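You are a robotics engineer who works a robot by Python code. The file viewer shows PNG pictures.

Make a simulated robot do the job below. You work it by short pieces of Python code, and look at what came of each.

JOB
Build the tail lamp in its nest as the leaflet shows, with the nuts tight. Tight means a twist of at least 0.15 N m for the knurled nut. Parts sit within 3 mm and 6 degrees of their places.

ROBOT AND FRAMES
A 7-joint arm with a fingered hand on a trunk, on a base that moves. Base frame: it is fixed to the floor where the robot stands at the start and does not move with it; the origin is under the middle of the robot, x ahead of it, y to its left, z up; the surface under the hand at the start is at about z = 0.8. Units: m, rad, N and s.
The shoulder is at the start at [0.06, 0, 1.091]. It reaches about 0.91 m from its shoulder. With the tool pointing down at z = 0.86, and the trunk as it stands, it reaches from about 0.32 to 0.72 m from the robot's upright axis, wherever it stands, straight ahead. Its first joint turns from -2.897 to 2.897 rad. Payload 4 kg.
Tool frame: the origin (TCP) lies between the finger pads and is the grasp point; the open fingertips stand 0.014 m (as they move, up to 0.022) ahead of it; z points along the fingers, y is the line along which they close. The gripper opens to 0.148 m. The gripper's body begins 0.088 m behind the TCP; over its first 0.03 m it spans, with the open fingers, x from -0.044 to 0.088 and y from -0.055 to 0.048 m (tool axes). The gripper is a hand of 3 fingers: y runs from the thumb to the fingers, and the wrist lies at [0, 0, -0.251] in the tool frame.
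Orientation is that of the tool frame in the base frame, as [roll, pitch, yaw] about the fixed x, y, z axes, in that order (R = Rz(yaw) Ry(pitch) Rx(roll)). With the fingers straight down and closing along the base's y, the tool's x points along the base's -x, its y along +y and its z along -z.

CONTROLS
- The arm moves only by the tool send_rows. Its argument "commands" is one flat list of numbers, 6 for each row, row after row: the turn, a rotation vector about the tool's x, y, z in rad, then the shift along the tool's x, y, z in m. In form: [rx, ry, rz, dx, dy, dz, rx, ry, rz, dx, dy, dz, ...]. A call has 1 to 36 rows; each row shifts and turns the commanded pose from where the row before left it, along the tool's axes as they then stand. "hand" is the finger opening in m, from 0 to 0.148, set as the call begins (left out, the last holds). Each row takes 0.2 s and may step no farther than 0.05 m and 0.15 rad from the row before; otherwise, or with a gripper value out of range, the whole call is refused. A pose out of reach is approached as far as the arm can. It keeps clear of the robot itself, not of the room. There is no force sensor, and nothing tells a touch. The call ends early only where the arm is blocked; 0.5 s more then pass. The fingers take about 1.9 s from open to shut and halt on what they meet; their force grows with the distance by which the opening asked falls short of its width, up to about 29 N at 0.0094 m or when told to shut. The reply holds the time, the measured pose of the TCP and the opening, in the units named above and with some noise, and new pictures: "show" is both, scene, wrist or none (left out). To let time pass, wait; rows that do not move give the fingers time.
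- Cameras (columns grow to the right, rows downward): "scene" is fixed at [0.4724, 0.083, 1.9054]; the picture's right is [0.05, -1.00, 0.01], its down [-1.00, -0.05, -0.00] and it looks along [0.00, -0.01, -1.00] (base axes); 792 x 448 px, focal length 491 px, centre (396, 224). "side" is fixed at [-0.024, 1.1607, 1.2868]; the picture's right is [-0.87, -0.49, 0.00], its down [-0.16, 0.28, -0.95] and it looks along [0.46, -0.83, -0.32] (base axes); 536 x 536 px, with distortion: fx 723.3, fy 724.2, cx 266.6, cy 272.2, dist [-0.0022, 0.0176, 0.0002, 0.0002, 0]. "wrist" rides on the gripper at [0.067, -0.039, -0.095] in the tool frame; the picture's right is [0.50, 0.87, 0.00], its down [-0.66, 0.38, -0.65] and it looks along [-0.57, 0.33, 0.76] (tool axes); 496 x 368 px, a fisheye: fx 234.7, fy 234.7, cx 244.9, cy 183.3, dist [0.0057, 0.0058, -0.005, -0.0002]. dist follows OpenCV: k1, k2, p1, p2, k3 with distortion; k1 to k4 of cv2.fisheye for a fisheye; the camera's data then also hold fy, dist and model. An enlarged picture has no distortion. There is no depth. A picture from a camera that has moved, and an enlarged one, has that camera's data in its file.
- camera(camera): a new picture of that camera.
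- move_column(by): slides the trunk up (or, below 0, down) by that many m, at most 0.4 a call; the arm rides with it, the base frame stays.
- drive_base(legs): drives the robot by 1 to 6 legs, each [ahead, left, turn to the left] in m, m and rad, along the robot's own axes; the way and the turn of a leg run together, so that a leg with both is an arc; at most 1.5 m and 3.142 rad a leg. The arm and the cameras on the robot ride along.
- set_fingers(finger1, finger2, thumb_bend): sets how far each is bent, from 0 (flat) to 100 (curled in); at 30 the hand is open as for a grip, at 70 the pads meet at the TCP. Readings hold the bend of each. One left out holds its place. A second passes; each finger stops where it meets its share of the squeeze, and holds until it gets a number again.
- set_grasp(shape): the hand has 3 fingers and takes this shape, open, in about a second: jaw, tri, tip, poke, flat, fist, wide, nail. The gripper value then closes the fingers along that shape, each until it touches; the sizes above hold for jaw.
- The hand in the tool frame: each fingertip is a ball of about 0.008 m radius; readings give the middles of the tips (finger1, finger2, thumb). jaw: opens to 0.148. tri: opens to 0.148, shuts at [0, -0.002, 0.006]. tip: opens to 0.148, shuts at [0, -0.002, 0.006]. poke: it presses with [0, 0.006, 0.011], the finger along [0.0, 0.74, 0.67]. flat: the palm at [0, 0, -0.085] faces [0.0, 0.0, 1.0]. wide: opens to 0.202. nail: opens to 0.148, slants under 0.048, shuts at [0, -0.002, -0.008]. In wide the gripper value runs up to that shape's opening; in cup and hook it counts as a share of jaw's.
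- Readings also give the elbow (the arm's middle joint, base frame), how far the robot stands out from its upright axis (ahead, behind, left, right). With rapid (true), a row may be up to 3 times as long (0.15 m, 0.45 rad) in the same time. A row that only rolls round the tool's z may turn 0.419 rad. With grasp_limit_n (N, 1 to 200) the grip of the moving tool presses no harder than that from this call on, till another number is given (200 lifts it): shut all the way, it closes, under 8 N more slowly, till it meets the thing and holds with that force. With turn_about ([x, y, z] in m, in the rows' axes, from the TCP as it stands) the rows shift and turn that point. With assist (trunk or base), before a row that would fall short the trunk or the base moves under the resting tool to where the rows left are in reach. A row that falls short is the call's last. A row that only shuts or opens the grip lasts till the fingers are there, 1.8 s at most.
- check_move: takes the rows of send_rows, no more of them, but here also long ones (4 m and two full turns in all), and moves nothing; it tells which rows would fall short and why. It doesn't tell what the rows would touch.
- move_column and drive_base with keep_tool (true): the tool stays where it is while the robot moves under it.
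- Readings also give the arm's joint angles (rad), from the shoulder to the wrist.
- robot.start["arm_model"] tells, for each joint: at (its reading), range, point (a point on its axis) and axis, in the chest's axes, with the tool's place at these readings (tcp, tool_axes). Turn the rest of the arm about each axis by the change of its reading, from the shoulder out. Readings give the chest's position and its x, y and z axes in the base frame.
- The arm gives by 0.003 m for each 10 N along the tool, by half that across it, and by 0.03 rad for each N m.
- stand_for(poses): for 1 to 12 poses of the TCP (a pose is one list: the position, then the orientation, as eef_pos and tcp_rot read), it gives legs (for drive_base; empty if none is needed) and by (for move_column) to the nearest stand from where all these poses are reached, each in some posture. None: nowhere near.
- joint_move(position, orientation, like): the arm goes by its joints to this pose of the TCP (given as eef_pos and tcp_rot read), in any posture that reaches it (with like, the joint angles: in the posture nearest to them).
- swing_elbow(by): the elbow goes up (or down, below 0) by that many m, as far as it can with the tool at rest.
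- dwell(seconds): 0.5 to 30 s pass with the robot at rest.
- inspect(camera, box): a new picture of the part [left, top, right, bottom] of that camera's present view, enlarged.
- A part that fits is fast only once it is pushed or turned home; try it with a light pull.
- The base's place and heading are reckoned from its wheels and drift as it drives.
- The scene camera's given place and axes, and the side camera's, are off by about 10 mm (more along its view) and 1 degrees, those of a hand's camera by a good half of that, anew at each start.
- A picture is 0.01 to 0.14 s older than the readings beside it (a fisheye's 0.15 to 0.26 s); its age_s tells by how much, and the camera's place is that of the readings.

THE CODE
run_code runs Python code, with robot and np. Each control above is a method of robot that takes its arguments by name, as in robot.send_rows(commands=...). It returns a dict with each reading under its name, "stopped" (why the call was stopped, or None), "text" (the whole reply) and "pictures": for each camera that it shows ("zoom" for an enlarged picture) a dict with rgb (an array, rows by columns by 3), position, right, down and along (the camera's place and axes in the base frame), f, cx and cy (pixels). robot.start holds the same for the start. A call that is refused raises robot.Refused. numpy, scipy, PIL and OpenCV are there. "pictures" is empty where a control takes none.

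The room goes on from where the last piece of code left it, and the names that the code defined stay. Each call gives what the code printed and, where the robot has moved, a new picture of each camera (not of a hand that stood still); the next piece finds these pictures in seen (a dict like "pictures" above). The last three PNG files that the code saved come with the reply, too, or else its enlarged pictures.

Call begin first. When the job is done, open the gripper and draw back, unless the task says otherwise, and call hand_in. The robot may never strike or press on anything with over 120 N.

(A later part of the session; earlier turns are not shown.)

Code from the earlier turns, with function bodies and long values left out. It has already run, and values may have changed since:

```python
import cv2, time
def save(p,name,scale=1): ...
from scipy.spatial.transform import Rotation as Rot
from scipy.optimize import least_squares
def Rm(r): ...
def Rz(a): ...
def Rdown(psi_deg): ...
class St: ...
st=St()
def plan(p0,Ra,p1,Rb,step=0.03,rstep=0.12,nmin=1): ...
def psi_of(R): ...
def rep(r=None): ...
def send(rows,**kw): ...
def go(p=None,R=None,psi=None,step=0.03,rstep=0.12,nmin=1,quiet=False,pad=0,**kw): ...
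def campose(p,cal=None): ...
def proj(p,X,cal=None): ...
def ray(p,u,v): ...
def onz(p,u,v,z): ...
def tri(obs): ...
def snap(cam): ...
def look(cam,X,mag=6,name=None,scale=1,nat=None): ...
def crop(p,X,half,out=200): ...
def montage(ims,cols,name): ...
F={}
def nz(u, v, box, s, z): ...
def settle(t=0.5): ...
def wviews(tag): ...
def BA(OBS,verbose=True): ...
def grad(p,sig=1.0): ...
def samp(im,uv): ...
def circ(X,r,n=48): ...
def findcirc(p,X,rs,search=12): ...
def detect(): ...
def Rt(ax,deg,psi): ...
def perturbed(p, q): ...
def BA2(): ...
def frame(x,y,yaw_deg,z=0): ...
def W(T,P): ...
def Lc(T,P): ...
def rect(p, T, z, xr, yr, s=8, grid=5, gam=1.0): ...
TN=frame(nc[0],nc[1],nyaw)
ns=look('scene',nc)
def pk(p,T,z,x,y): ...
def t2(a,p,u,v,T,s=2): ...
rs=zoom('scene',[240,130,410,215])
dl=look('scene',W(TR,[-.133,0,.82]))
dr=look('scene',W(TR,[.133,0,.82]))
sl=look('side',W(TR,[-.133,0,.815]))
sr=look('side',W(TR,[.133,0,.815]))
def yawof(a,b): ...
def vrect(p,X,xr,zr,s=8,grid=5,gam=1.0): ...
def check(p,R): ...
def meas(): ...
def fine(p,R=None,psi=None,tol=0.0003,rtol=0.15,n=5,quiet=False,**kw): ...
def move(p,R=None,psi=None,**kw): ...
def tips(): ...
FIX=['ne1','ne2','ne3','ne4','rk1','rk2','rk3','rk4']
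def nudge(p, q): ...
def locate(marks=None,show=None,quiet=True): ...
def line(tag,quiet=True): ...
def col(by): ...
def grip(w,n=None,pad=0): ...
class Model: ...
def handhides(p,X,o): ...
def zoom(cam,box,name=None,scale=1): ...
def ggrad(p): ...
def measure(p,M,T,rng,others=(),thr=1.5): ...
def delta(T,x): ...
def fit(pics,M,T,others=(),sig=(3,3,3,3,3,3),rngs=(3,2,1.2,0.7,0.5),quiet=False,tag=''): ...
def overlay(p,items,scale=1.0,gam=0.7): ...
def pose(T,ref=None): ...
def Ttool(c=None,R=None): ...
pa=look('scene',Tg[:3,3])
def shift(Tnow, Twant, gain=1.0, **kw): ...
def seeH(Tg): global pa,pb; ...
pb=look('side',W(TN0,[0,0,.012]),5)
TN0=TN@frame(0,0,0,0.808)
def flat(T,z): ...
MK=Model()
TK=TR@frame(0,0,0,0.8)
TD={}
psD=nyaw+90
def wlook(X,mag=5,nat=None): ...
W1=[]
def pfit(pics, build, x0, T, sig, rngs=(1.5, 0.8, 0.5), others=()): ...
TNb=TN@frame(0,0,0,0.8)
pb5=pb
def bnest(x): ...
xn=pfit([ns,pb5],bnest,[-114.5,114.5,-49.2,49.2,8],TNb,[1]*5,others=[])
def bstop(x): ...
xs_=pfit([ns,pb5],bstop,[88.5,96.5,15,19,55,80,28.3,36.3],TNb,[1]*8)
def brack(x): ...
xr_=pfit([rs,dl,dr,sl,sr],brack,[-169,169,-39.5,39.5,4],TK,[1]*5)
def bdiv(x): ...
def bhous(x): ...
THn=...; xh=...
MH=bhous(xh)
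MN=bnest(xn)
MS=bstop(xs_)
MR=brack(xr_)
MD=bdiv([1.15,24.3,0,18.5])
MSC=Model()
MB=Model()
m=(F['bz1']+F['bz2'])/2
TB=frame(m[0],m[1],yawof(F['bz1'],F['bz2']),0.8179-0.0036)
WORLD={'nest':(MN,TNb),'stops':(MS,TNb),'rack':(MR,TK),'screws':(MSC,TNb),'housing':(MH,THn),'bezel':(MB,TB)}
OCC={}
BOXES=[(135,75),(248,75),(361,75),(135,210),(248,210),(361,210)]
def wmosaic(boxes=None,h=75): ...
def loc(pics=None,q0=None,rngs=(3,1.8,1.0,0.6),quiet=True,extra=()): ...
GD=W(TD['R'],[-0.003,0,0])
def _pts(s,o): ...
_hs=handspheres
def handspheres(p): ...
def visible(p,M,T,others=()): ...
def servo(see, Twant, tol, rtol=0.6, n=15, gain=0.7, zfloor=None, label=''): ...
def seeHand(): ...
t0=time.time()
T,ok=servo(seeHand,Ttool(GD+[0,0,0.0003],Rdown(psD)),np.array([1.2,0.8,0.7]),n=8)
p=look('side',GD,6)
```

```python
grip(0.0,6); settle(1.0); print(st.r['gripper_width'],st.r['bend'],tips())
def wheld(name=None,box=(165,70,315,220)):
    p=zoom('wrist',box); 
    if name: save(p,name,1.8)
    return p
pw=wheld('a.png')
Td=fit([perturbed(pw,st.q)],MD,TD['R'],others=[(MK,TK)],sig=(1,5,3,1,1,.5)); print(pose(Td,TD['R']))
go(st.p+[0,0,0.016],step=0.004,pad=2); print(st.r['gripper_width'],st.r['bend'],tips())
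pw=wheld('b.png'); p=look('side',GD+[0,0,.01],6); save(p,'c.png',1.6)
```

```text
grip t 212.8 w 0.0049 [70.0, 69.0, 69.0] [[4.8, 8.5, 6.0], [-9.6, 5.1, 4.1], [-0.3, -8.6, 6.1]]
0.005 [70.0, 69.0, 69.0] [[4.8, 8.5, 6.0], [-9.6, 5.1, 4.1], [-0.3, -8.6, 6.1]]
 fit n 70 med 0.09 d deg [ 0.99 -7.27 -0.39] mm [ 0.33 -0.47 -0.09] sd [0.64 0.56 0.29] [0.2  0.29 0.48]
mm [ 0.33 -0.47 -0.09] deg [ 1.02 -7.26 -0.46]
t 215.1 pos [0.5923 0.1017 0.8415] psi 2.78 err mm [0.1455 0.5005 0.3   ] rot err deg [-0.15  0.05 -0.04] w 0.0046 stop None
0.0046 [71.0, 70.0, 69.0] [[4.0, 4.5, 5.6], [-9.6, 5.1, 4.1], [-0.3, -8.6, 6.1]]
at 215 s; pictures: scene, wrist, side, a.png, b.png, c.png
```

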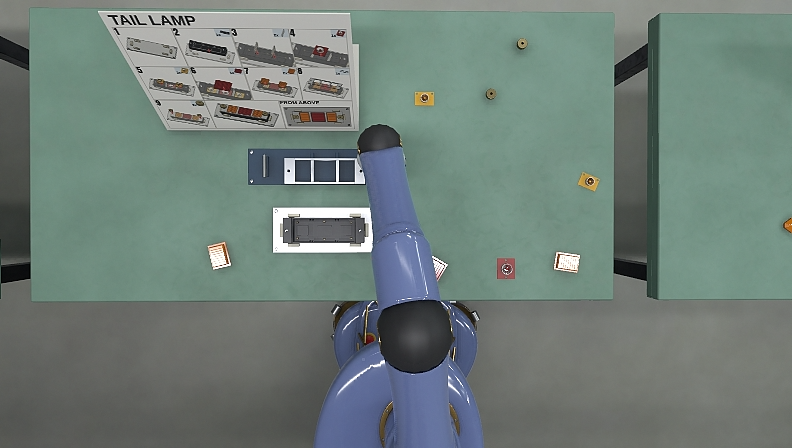

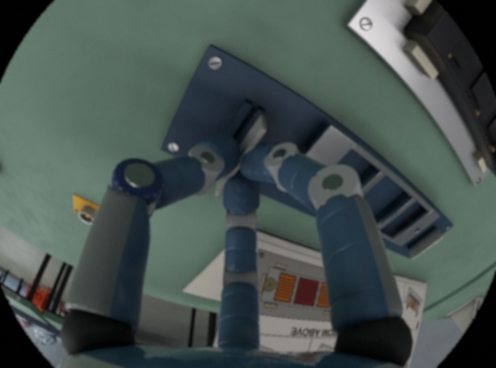

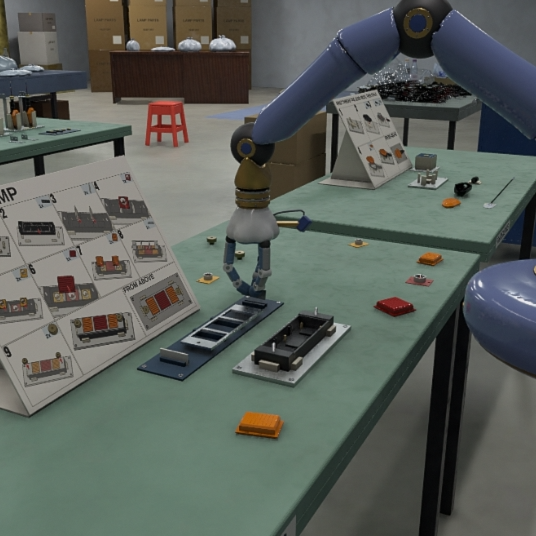

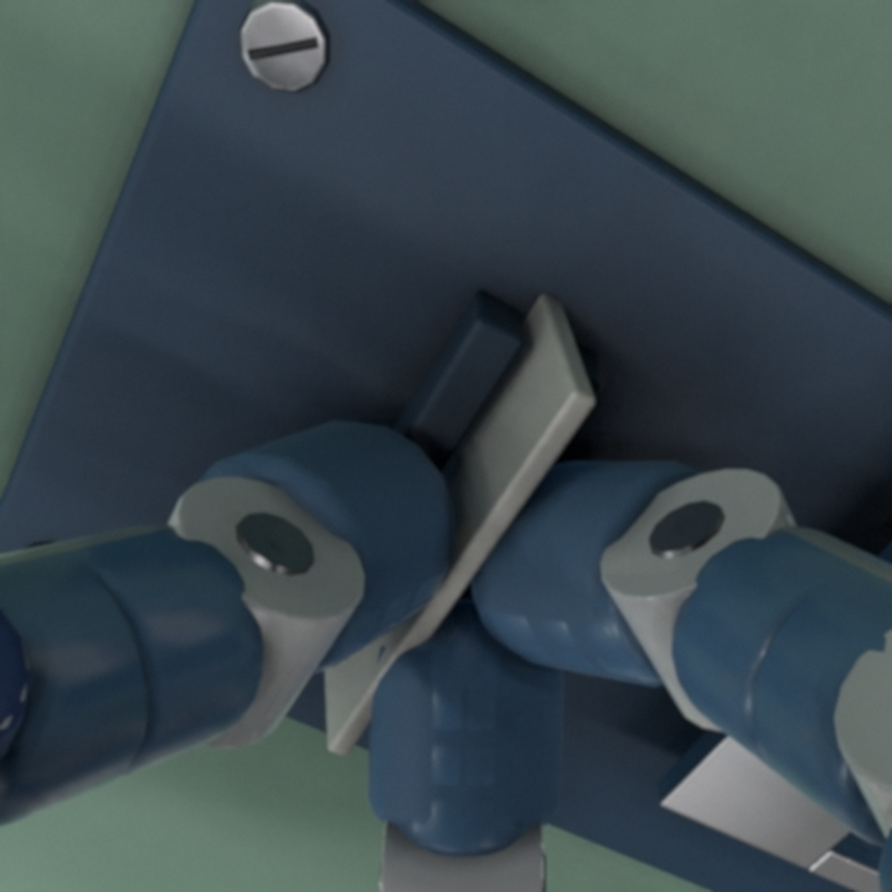

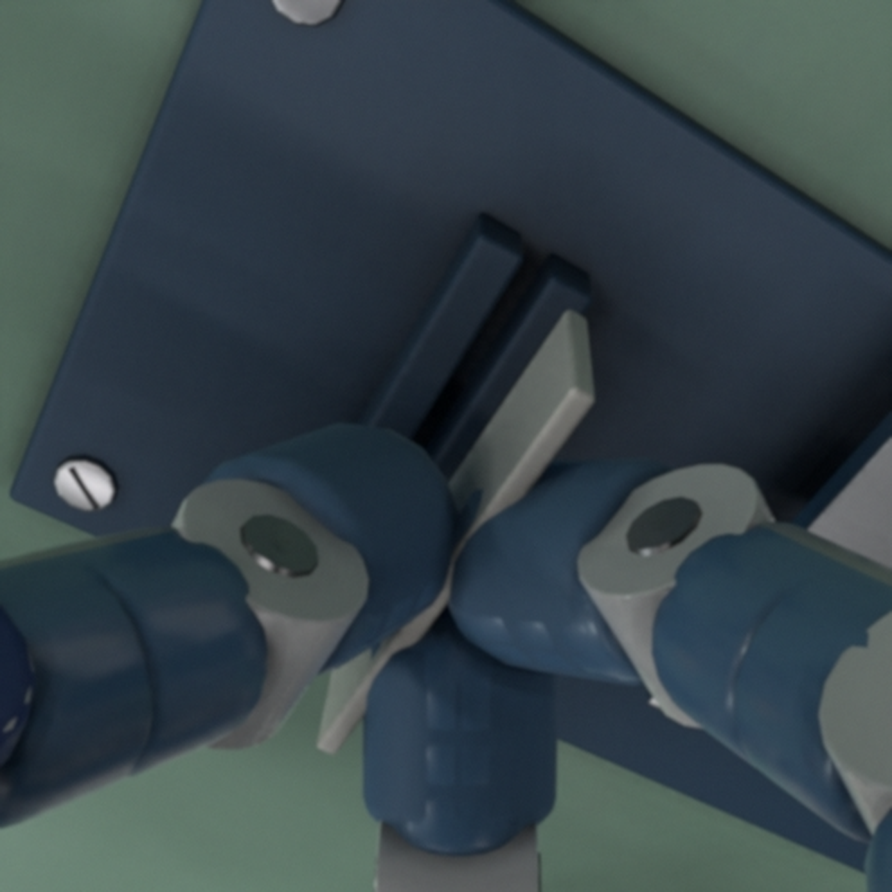

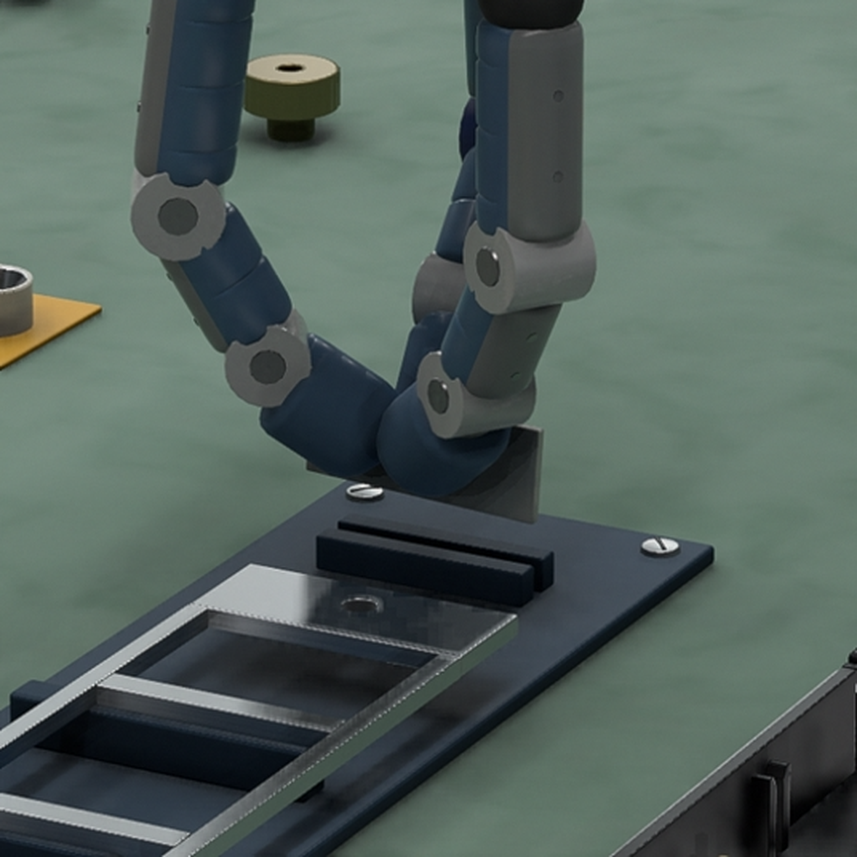

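```python
def _hs(p):
    c,R=p['tcp']; S=[]
    for t in p['tips']:
        r=np.hypot(t[0],t[1]); u=np.array([t[0],t[1],0])/max(r,1e-6); z=np.array([0,0,1.])
        a0=np.arctan2(t[1],t[0]); a1=min([np.pi/6,5*np.pi/6,-np.pi/2],key=lambda a:abs(np.angle(np.exp(1j*(a-a0))))); v=np.array([np.cos(a1),np.sin(a1),0])
        pts=[u*r+v*.001+z*(t[2]-.0012),v*np.interp(r,[.008,.018,.033,.06,.082],[.021,.028,.040,.060,.078])-z*.012,v*np.interp(r,[.008,.018,.033,.06,.082],[.043,.048,.055,.066,.072])-z*.041,v*.034-z*.088]
        for j,(a,b) in enumerate(zip(pts[:-1],pts[1:])):
            for s in np.linspace(0,1,6): S.append(list(c+R@(a+(b-a)*s))+[0.0125 if j else 0.011+0.002*s])
    if p['cam']!='wrist':
        for z in (-.12,-.15,-.2,-.25): S.append(list(c+R@[0,0,z])+[0.052])
        S.append(list(c+R@[.075,-.044,-.103])+[0.025])
    return np.array(S)
Trel=np.linalg.inv(Ttool(GD,Rdown(psD)))@TD['R']
go(st.p+[0,0,0.035],step=0.015,quiet=True)
SLOT={'R':THn@frame(0.0274,0,0,0.0024),'L':THn@frame(-0.0274,0,0,0.0024)}
Tw=SLOT['R']@frame(0,0,0,0.040)@np.linalg.inv(Trel)
move(Tw[:3,3],R=Tw[:3,:3],step=0.02,pad=2); settle(); print(tips())
T=loc(quiet=False)
pw=perturbed(wheld(),st.q); pb=look('side',T[:3,3],6)
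Td=fit([pw,pb],MD,T@Trel,sig=(3,8,4,2,2,1.5),rngs=(4,3,2,1.2,.7,.5)); print(pose(Td,SLOT['R']))
save(overlay(pw,[(MD,Td),(MH,THn)],2),'a.png'); save(overlay(pb,[(MD,Td),(MH,THn)],2),'b.png')
```

```text
t 218.5 pos [0.4464 0.195  0.8716] psi 2.78 err mm [-0.3218 -1.1406  0.0061] rot err deg [-0.17  0.04 -0.1 ] w 0.0043 stop None
[[4.0, 4.5, 5.6], [-9.6, 5.1, 4.1], [-0.3, -8.6, 6.1]]
loc n 1282 med 0.18 [ 0.04  0.01 -0.11] [-0.3   0.86  0.6 ]
 fit n 167 med 0.06 d deg [ 2.13  3.39 -0.77] mm [-1.53  1.42 -0.3 ] sd [0.16 0.28 0.15] [0.07 0.06 0.05]
mm [-1.22  0.86 40.41] deg [ 2.05  3.28 -0.92]
at 219 s; pictures: scene, wrist, side, a.png, b.png
```

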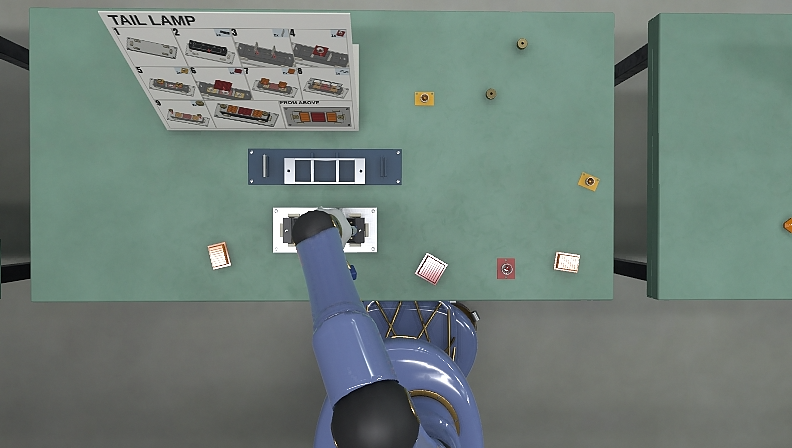

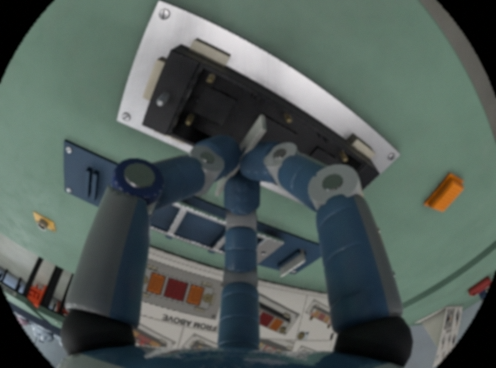

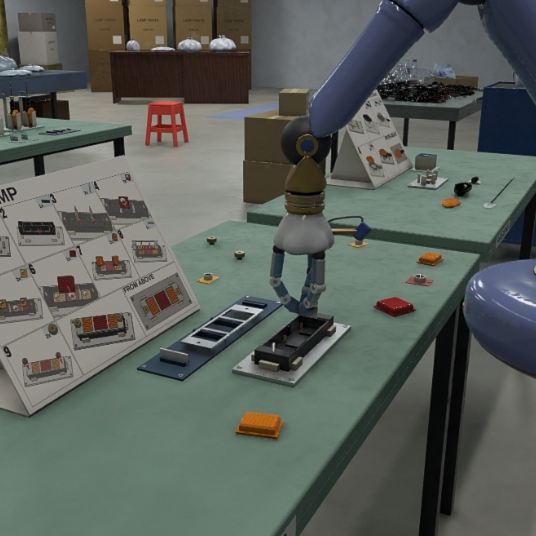

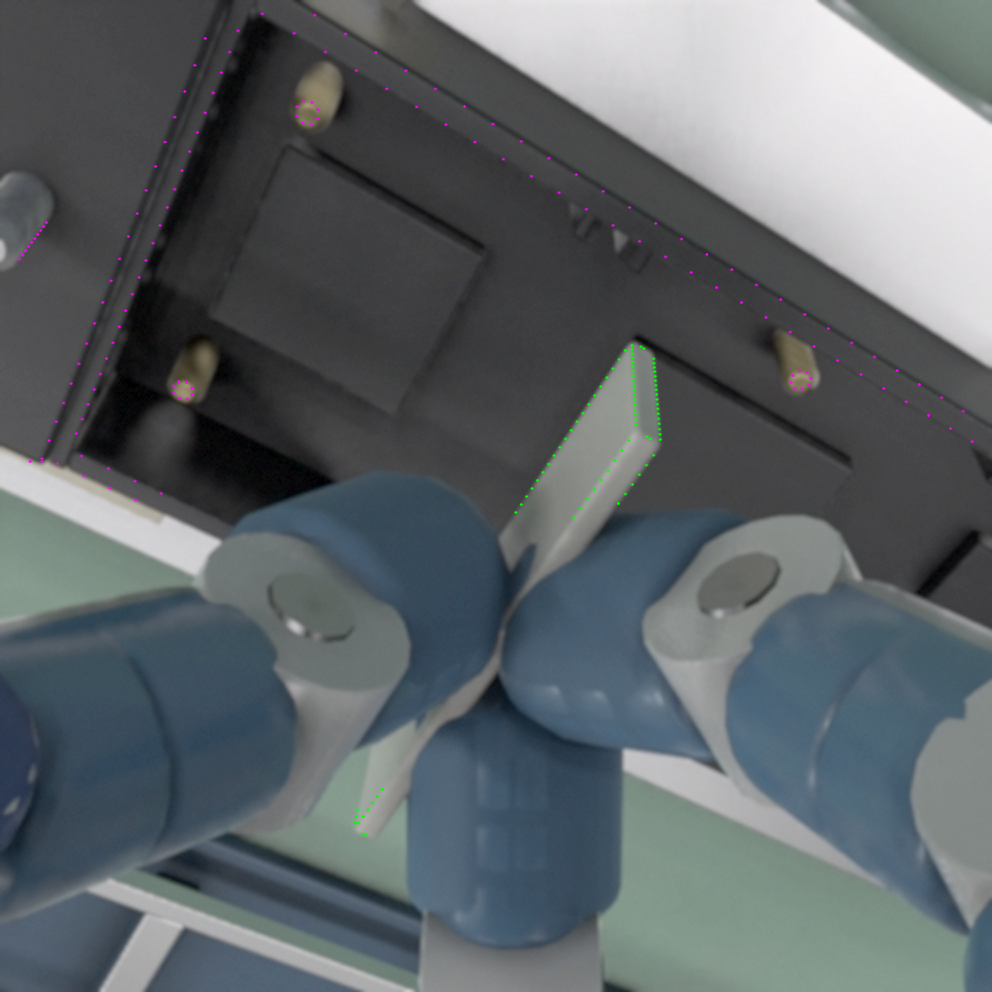

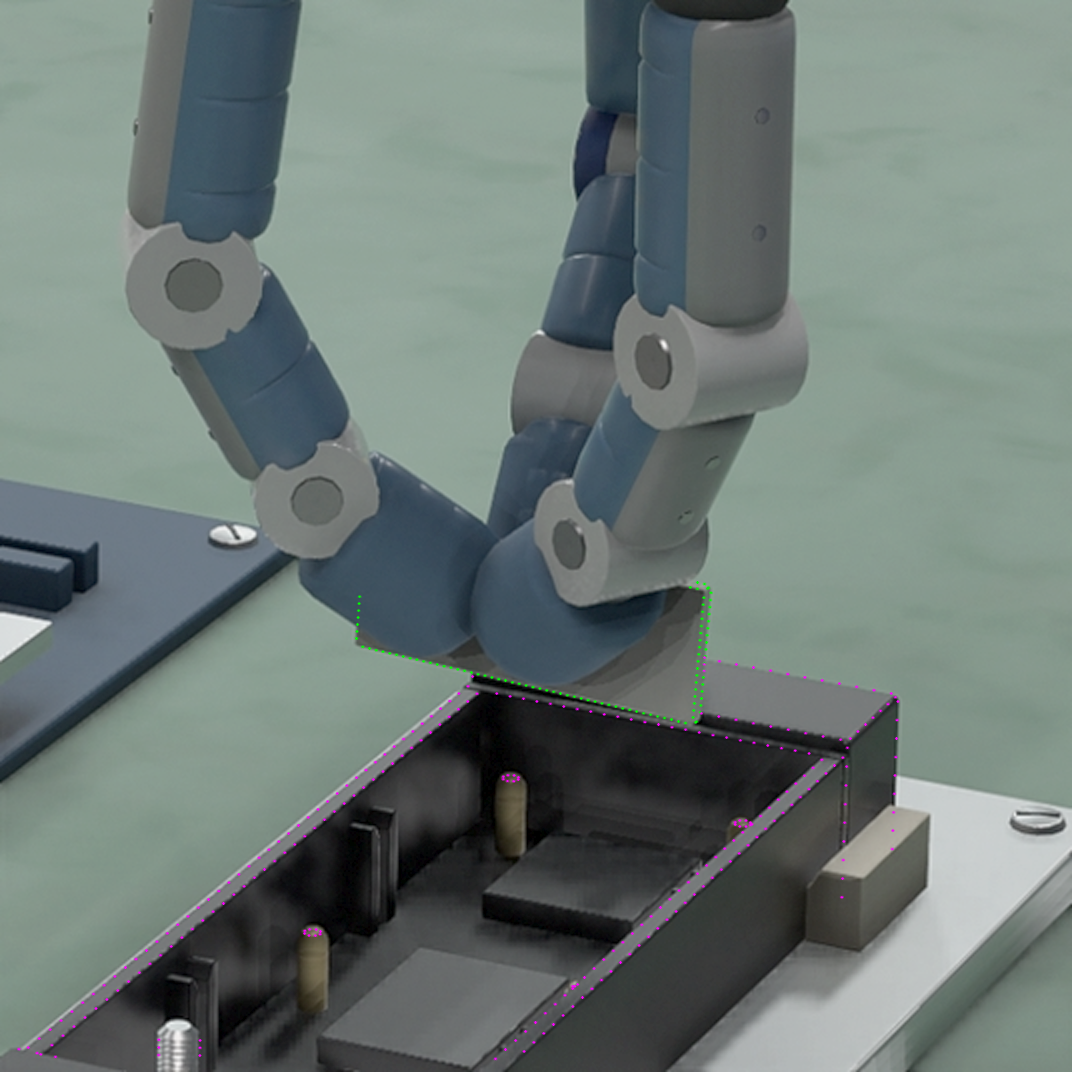

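```python
Trel=np.linalg.inv(T)@Td
def seeHeld(M,sig=(1,1.5,1,.7,.7,.7),rngs=(1.5,.8,.5),box=(165,70,315,220),quiet=True):
    global Trel,pw,pb
    T=loc(rngs=(2.5,1.2,0.6),extra=[(M,Ttool()@Trel)])
    pw=perturbed(wheld(box=box),st.q); pb=look('side',T[:3,3],6)
    Td=fit([pw,pb],M,T@Trel,others=[WORLD['housing'],WORLD['stops']]+list(OCC.values()),sig=sig,rngs=rngs,quiet=quiet); Trel=np.linalg.inv(T)@Td; st.Td=Td
    return Td
def showHeld(M):
    its=[(M,st.Td),WORLD['housing']]
    save(overlay(pw,its,2),'a.png'); save(overlay(pb,its,2),'b.png')
seeD=lambda: seeHeld(MD)
shift(Td,SLOT['R']@frame(0,0,0,0.027),pad=2)
Td,ok=servo(seeD,SLOT['R']@frame(0,0,0,0.0225),np.array([1.2,0.6,1.5]),rtol=0.8,n=6)
showHeld(MD)
```

```text
0 e mm [-0.08  0.04  6.27] deg [0.09 0.24 0.37] 
 1 e mm [-0.17 -0.54 -0.83] deg [0.04 0.44 0.11] OK
at 221 s; pictures: scene, wrist, side, a.png, b.png
```

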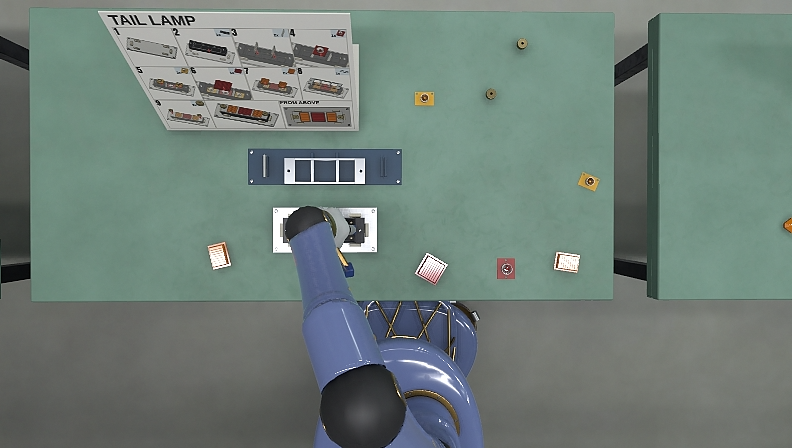

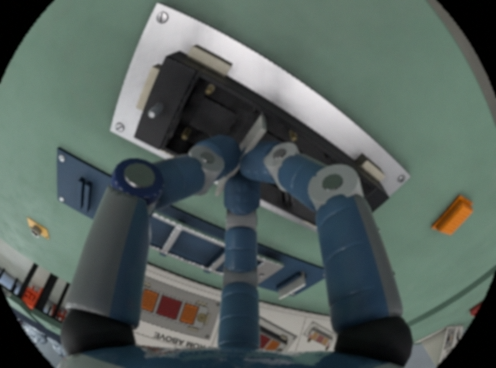

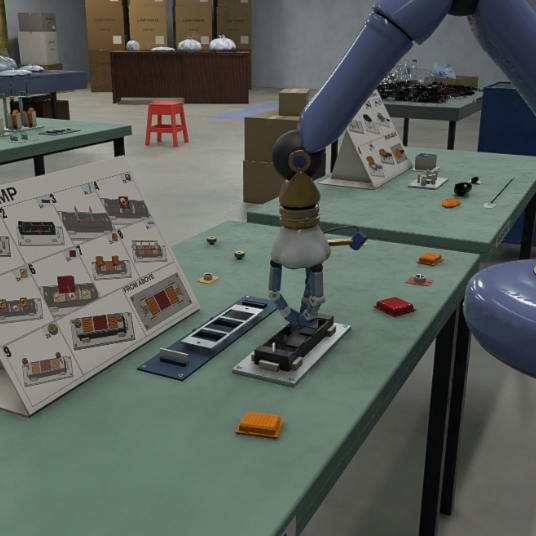

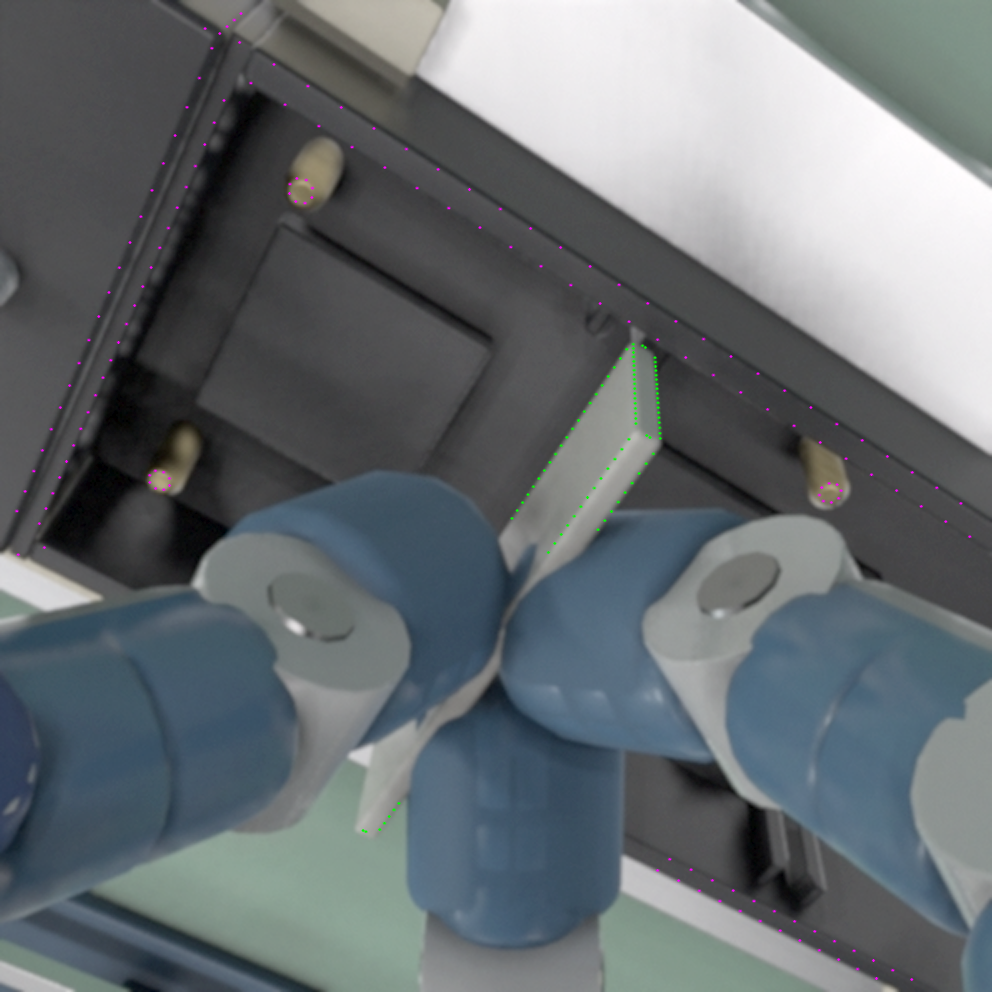

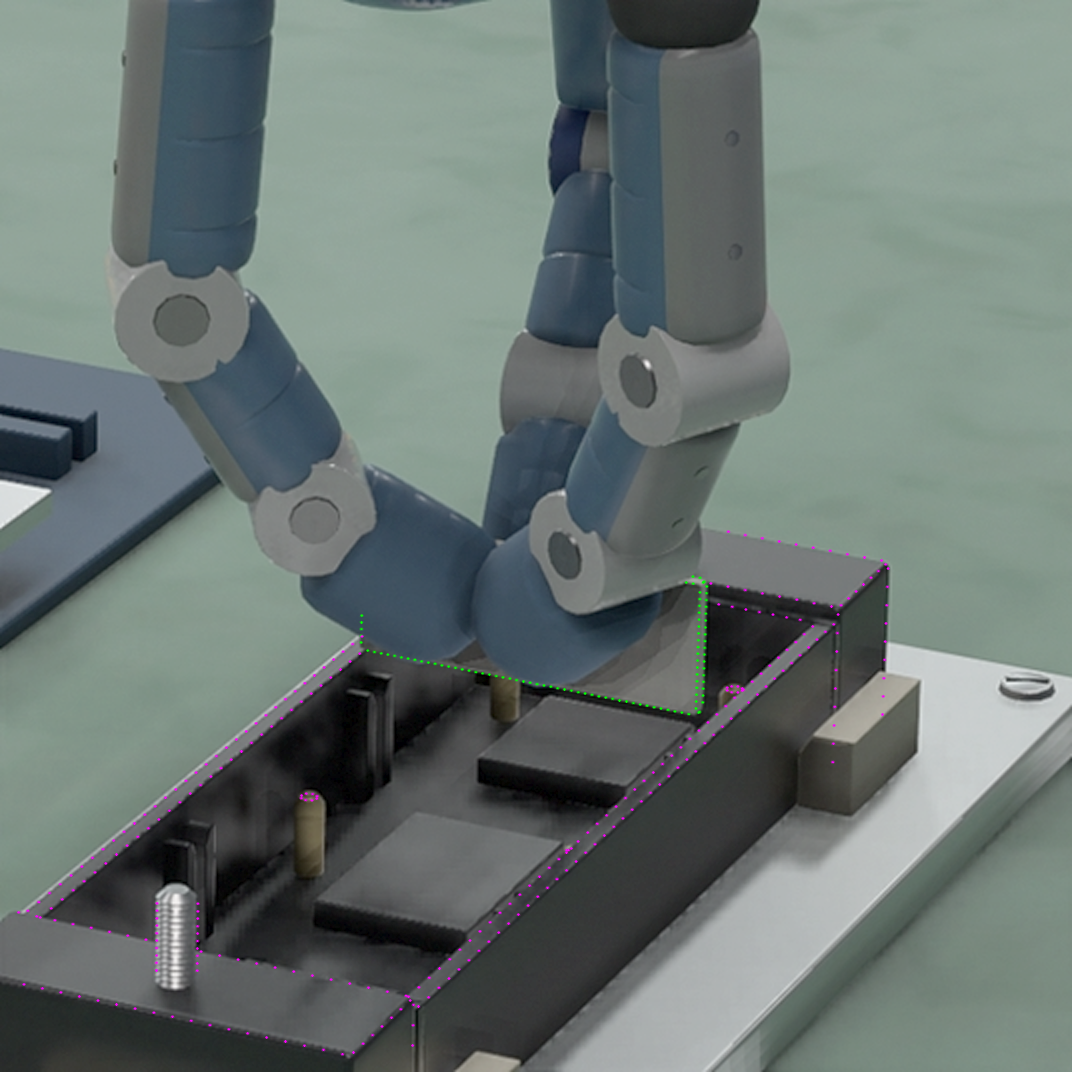

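```python
go(st.p+THn[:3,:3]@[0,0.0003,-0.008],step=0.004,pad=2); Td=seeD(); print(pose(Td,SLOT['R']),'rel',pose(Trel),tips())
showHeld(MD)
```

```text
t 222.1 pos [0.4473 0.196  0.8442] psi 3.99 err mm [ 0.4265 -0.1101  0.4027] rot err deg [-0.13 -0.12  0.07] w 0.0043 stop None
mm [ 0.18  0.95 13.33] deg [-0.35  0.58  0.25] rel mm [-0.79 -1.78 21.08] deg [-178.45   -3.94  -89.34] [[4.0, 4.5, 5.6], [-9.6, 5.1, 4.1], [-0.3, -8.6, 6.1]]
at 222 s; pictures: scene, wrist, side, a.png, b.png
```

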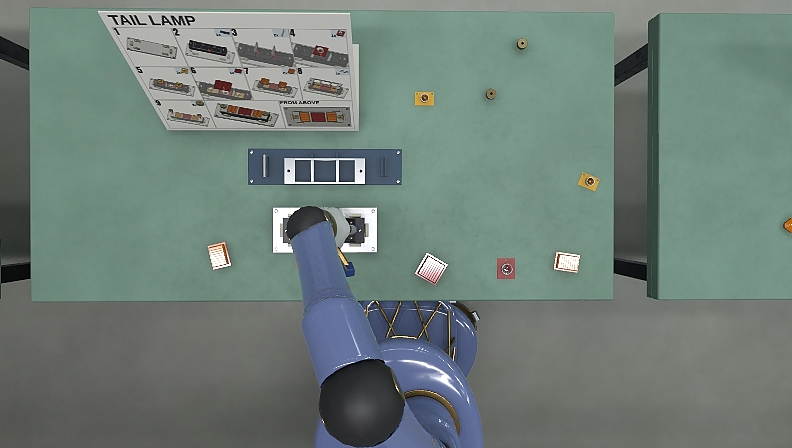

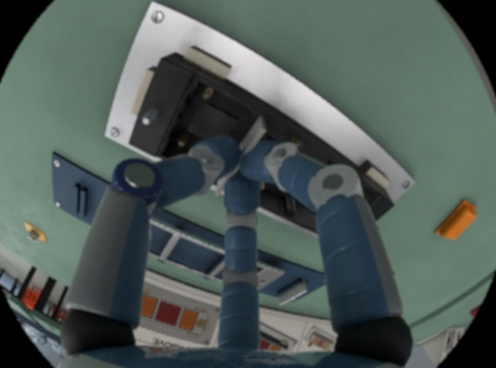

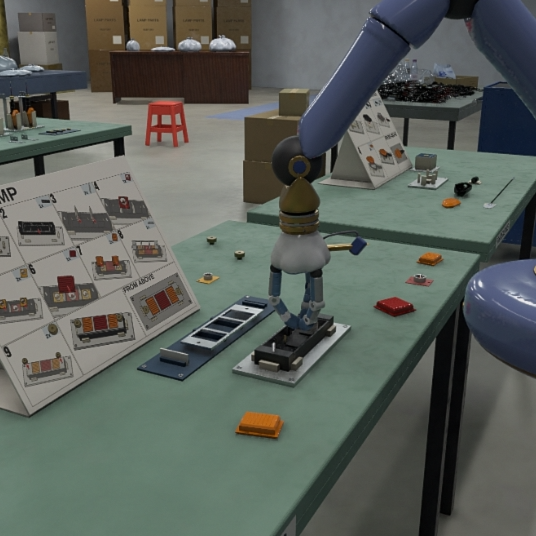

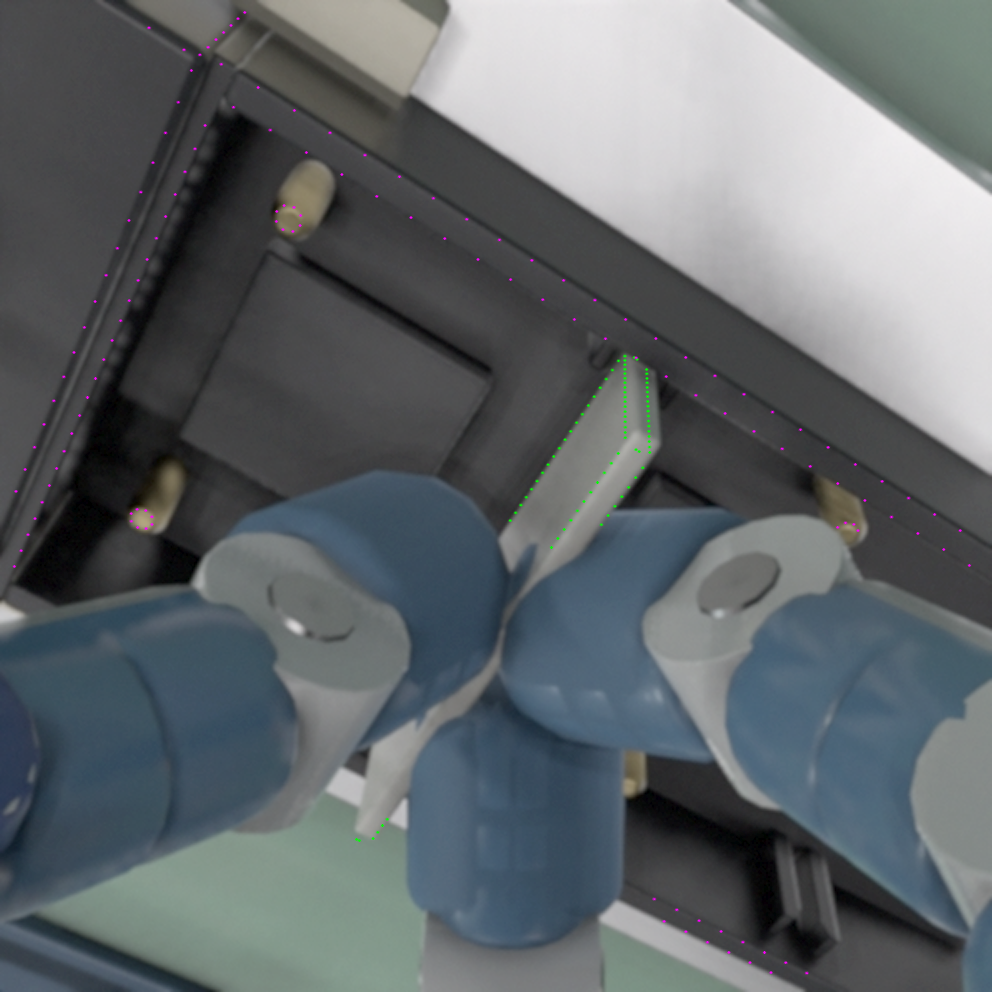

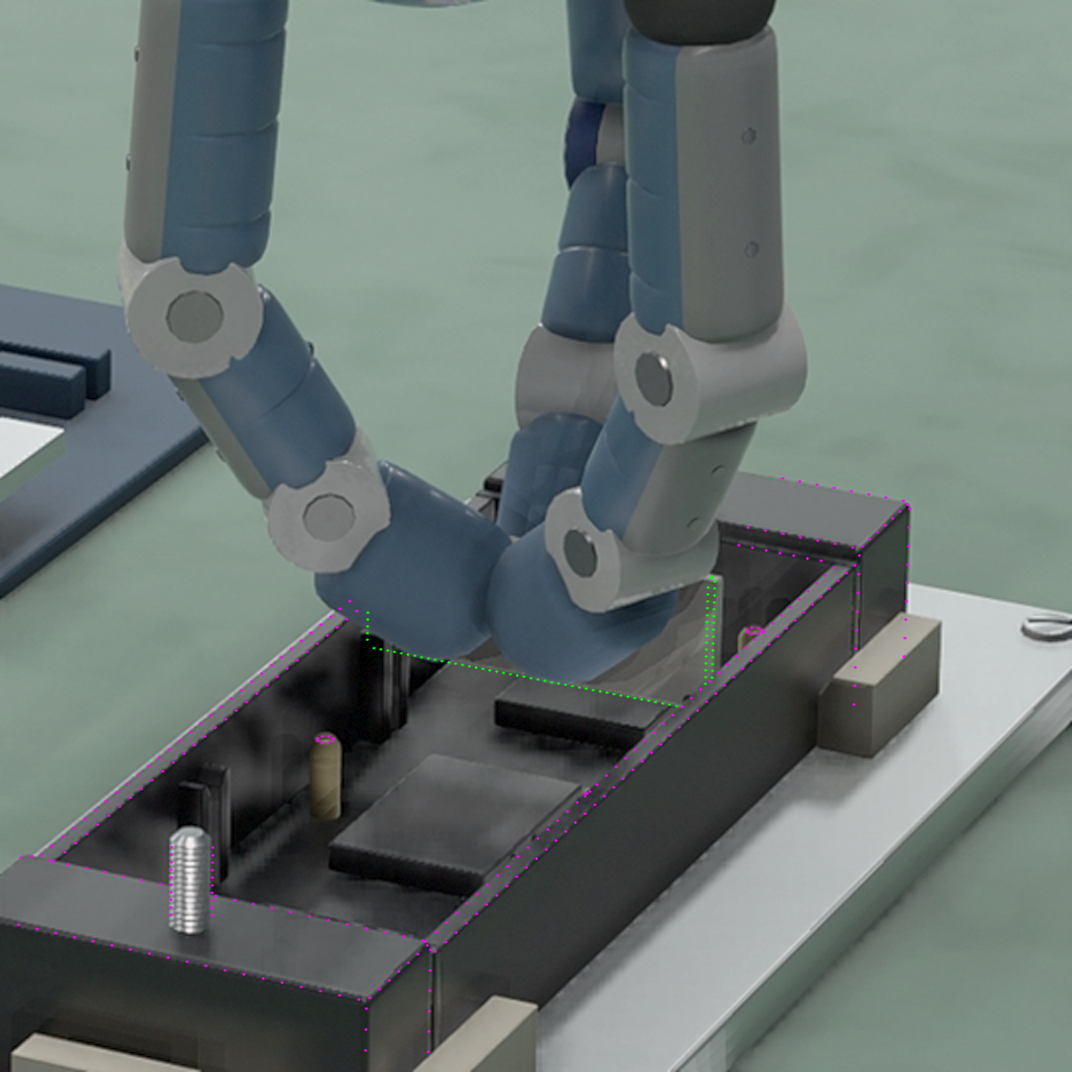

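```python
go(st.p+[0,0,-0.010],step=0.004,pad=2); print(tips())
p1=wheld()
grip(0.011); settle(); print(tips()); p2=wheld()
go(st.p+[0,0,0.03],step=0.006,pad=1)
p3=wheld(); save(np.hstack([p1['rgb'],p2['rgb'],p3['rgb']]),'a.png')
go(st.p+[0,0,0.03],hand=0.024,quiet=True)
GD=W(TD['L'],[-0.003,0,0]); GD[2]=0.8252
move(GD+[0,0,0.06],psi=psD,pad=1)
pb=look('side',W(THn,[0,0,.012]),5); pa=look('scene',W(THn,[0,0,.012]))
THn=fit([pa,pb],MH,THn,others=[WORLD['stops']],sig=(.01,.01,1,1,1,.01),rngs=(1.2,.6)); WORLD['housing']=(MH,THn); print(pose(THn,TN0))
TdR=fit([pa,pb],MD,THn@frame(.0274,0,0,.0024),others=[WORLD['housing']],sig=(2,2,1,1,1,2),rngs=(2,1,.5)); print(pose(TdR,THn))
save(overlay(pb,[(MD,TdR)],2),'b.png'); save(pa,'c.png',1.5)
```

```text
t 223.2 pos [0.4462 0.1953 0.835 ] psi 3.99 err mm [-0.6735 -0.8101  1.2027] rot err deg [-0.13 -0.12  0.07] w 0.0043 stop None
[[4.0, 4.5, 5.6], [-9.6, 5.1, 4.1], [-0.3, -8.6, 6.1]]
grip t 224.5 w 0.0098 [68.0, 68.0, 68.0] [[10.7, 7.2, 5.4], [-11.2, 7.3, 4.4], [0.1, -12.5, 5.9]]
[[10.6, 6.7, 6.4], [-11.2, 7.3, 4.4], [0.1, -12.5, 5.9]]
t 226.4 pos [0.4473 0.1972 0.8639] psi 4.15 err mm [0.4265 1.0899 0.1027] rot err deg [ 0.06 -0.28  0.24] w 0.0089 stop None
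t 229.2 pos [0.5784 0.3597 0.8867] psi 3.01 err mm [-0.9857 -0.6117  1.5   ] rot err deg [0.08 0.18 0.19] w 0.0223 stop None
 fit n 806 med 0.11 d deg [-0.    0.   -0.02] mm [-0.02  0.05  0.  ] sd [0.01 0.01 0.02] [0.03 0.02 0.01]
mm [ 0.13 -0.4   0.  ] deg [-0.01  0.02  0.04]
 fit n 311 med 0.06 d deg [0.15 0.06 0.05] mm [-0.01 -0.22  0.83] sd [0.14 0.15 0.1 ] [0.04 0.06 0.03]
mm [27.39 -0.22  3.23] deg [0.15 0.06 0.05]
at 229 s; pictures: scene, wrist, side, a.png, b.png, c.png
```

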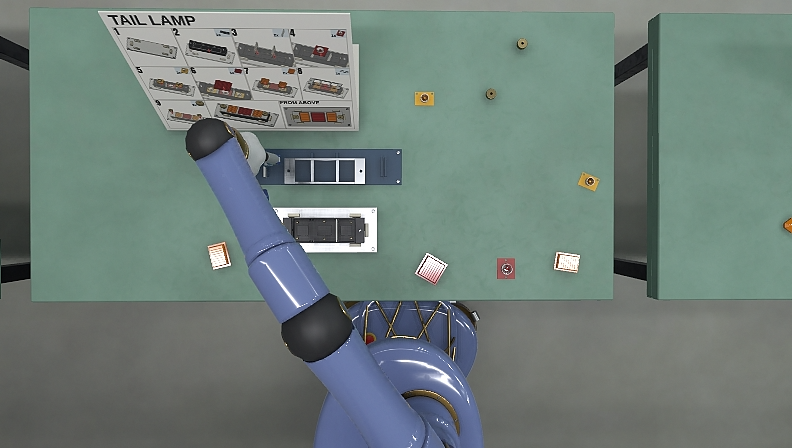

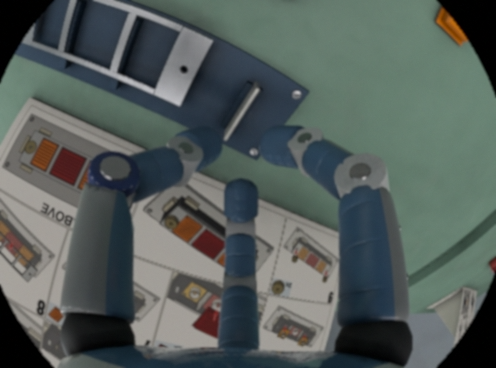

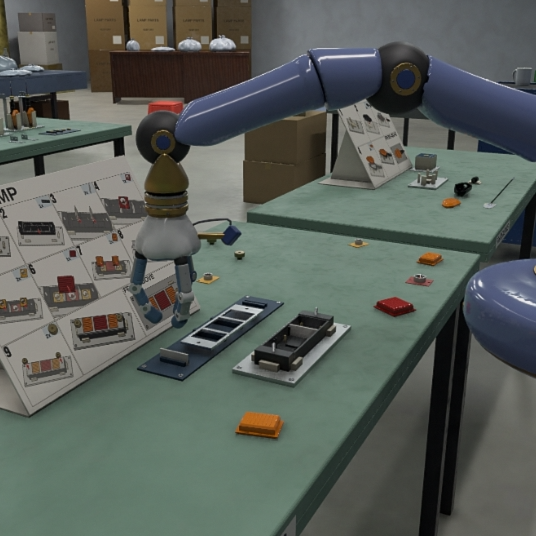

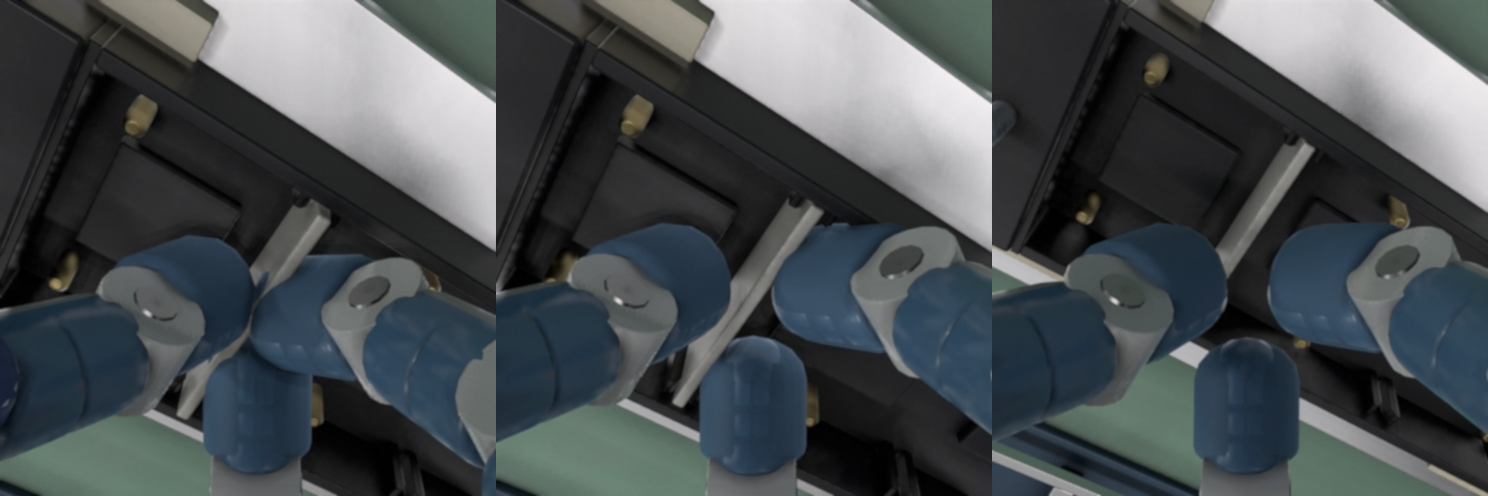

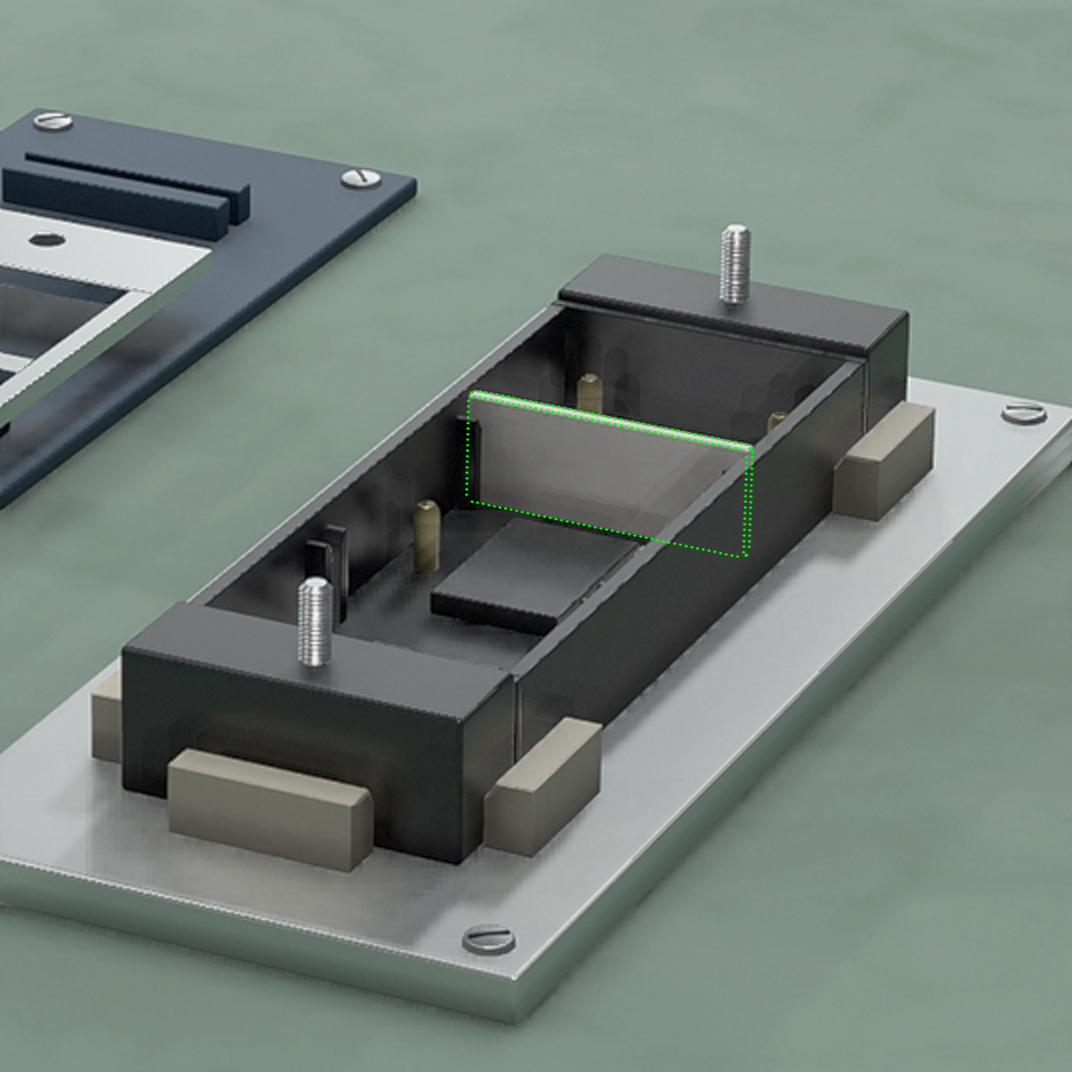

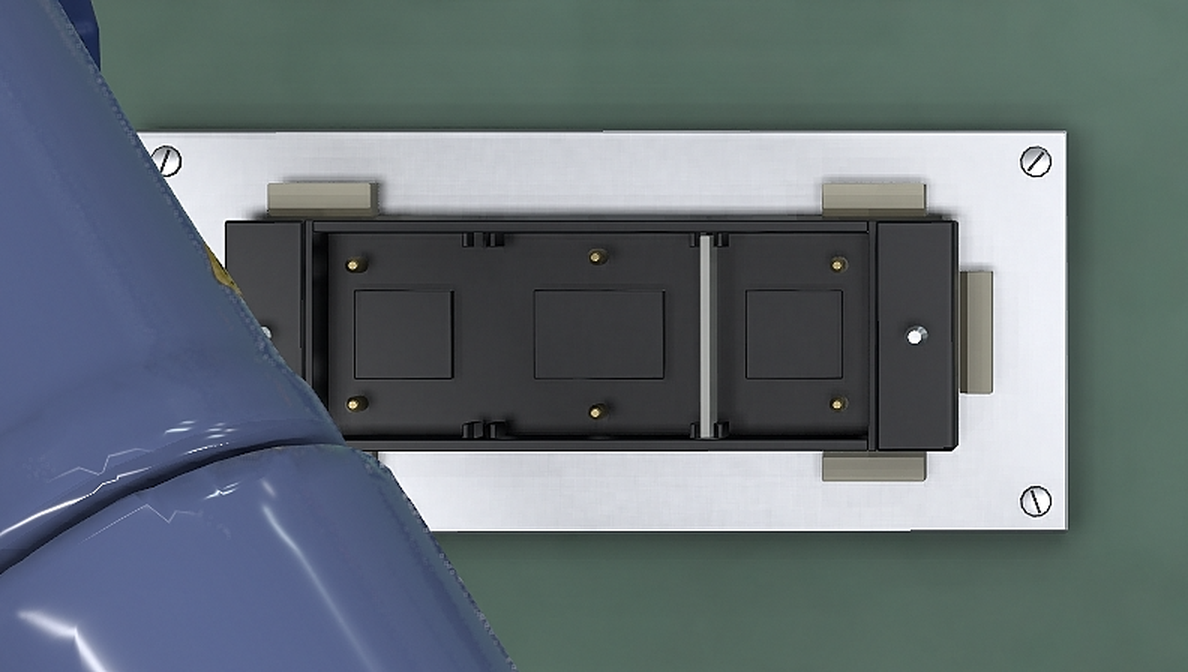

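```python
OCC['divR']=(MD,TdR)
move(GD+[0,0,0.016],step=0.012,pad=2); move(GD,step=0.005,pad=2)
T,ok=servo(seeHand,Ttool(GD+[0,0,0.0003],Rdown(psD)),np.array([1.2,0.8,0.7]),n=8)
grip(0.0,6); settle(1.0); print(st.r['gripper_width'],st.r['bend'],tips())
p1=wheld()
go(st.p+[0,0,0.016],step=0.004,pad=2); print(st.r['gripper_width'],st.r['bend'],tips())
p2=wheld(); save(np.hstack([p1['rgb'],p2['rgb']]),'a.png',1.3)
```

```text
t 230.6 pos [0.578  0.3614 0.8417] psi 3.01 err mm [-1.3857  1.0883  0.5   ] rot err deg [0.08 0.18 0.19] w 0.0223 stop None
t 231.9 pos [0.5782 0.3603 0.8253] psi 3.01 err mm [-1.1857 -0.0117  0.1   ] rot err deg [0.14 0.18 0.19] w 0.0223 stop None
 0 e mm [ 0.94 -0.05  1.17] deg [-0.2   0.2  -0.25] 
 1 e mm [-1.04  1.65 -0.24] deg [-0.17  0.16 -0.24] 
 2 e mm [ 0.76 -1.15 -3.11] deg [-0.21  0.14 -0.16] 
 3 e mm [ 0.89 -2.1   2.26] deg [-0.13  0.25 -0.21] 
 4 e mm [-1.68  1.45 -0.72] deg [-0.23  0.07 -0.15] 
 5 e mm [0.45 0.58 0.47] deg [-0.21  0.09 -0.24] OK
grip t 236.5 w 0.0031 [68.0, 67.0, 69.0] [[7.0, 6.0, 8.3], [-11.3, 7.3, 6.4], [-0.5, -10.8, 6.6]]
0.0031 [70.0, 70.0, 70.0] [[5.9, 6.7, 5.9], [-6.4, 4.9, 3.5], [0.0, -9.8, 7.3]]
t 239.0 pos [0.579  0.3616 0.8416] psi 3.01 err mm [0.0151 0.2219 0.9392] rot err deg [0.2  0.12 0.19] w 0.0025 stop None
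0.0025 [71.0, 70.0, 70.0] [[5.2, 5.5, 4.8], [-7.9, 5.4, 3.8], [0.6, -9.0, 6.3]]
at 239 s; pictures: scene, wrist, side, a.png
```

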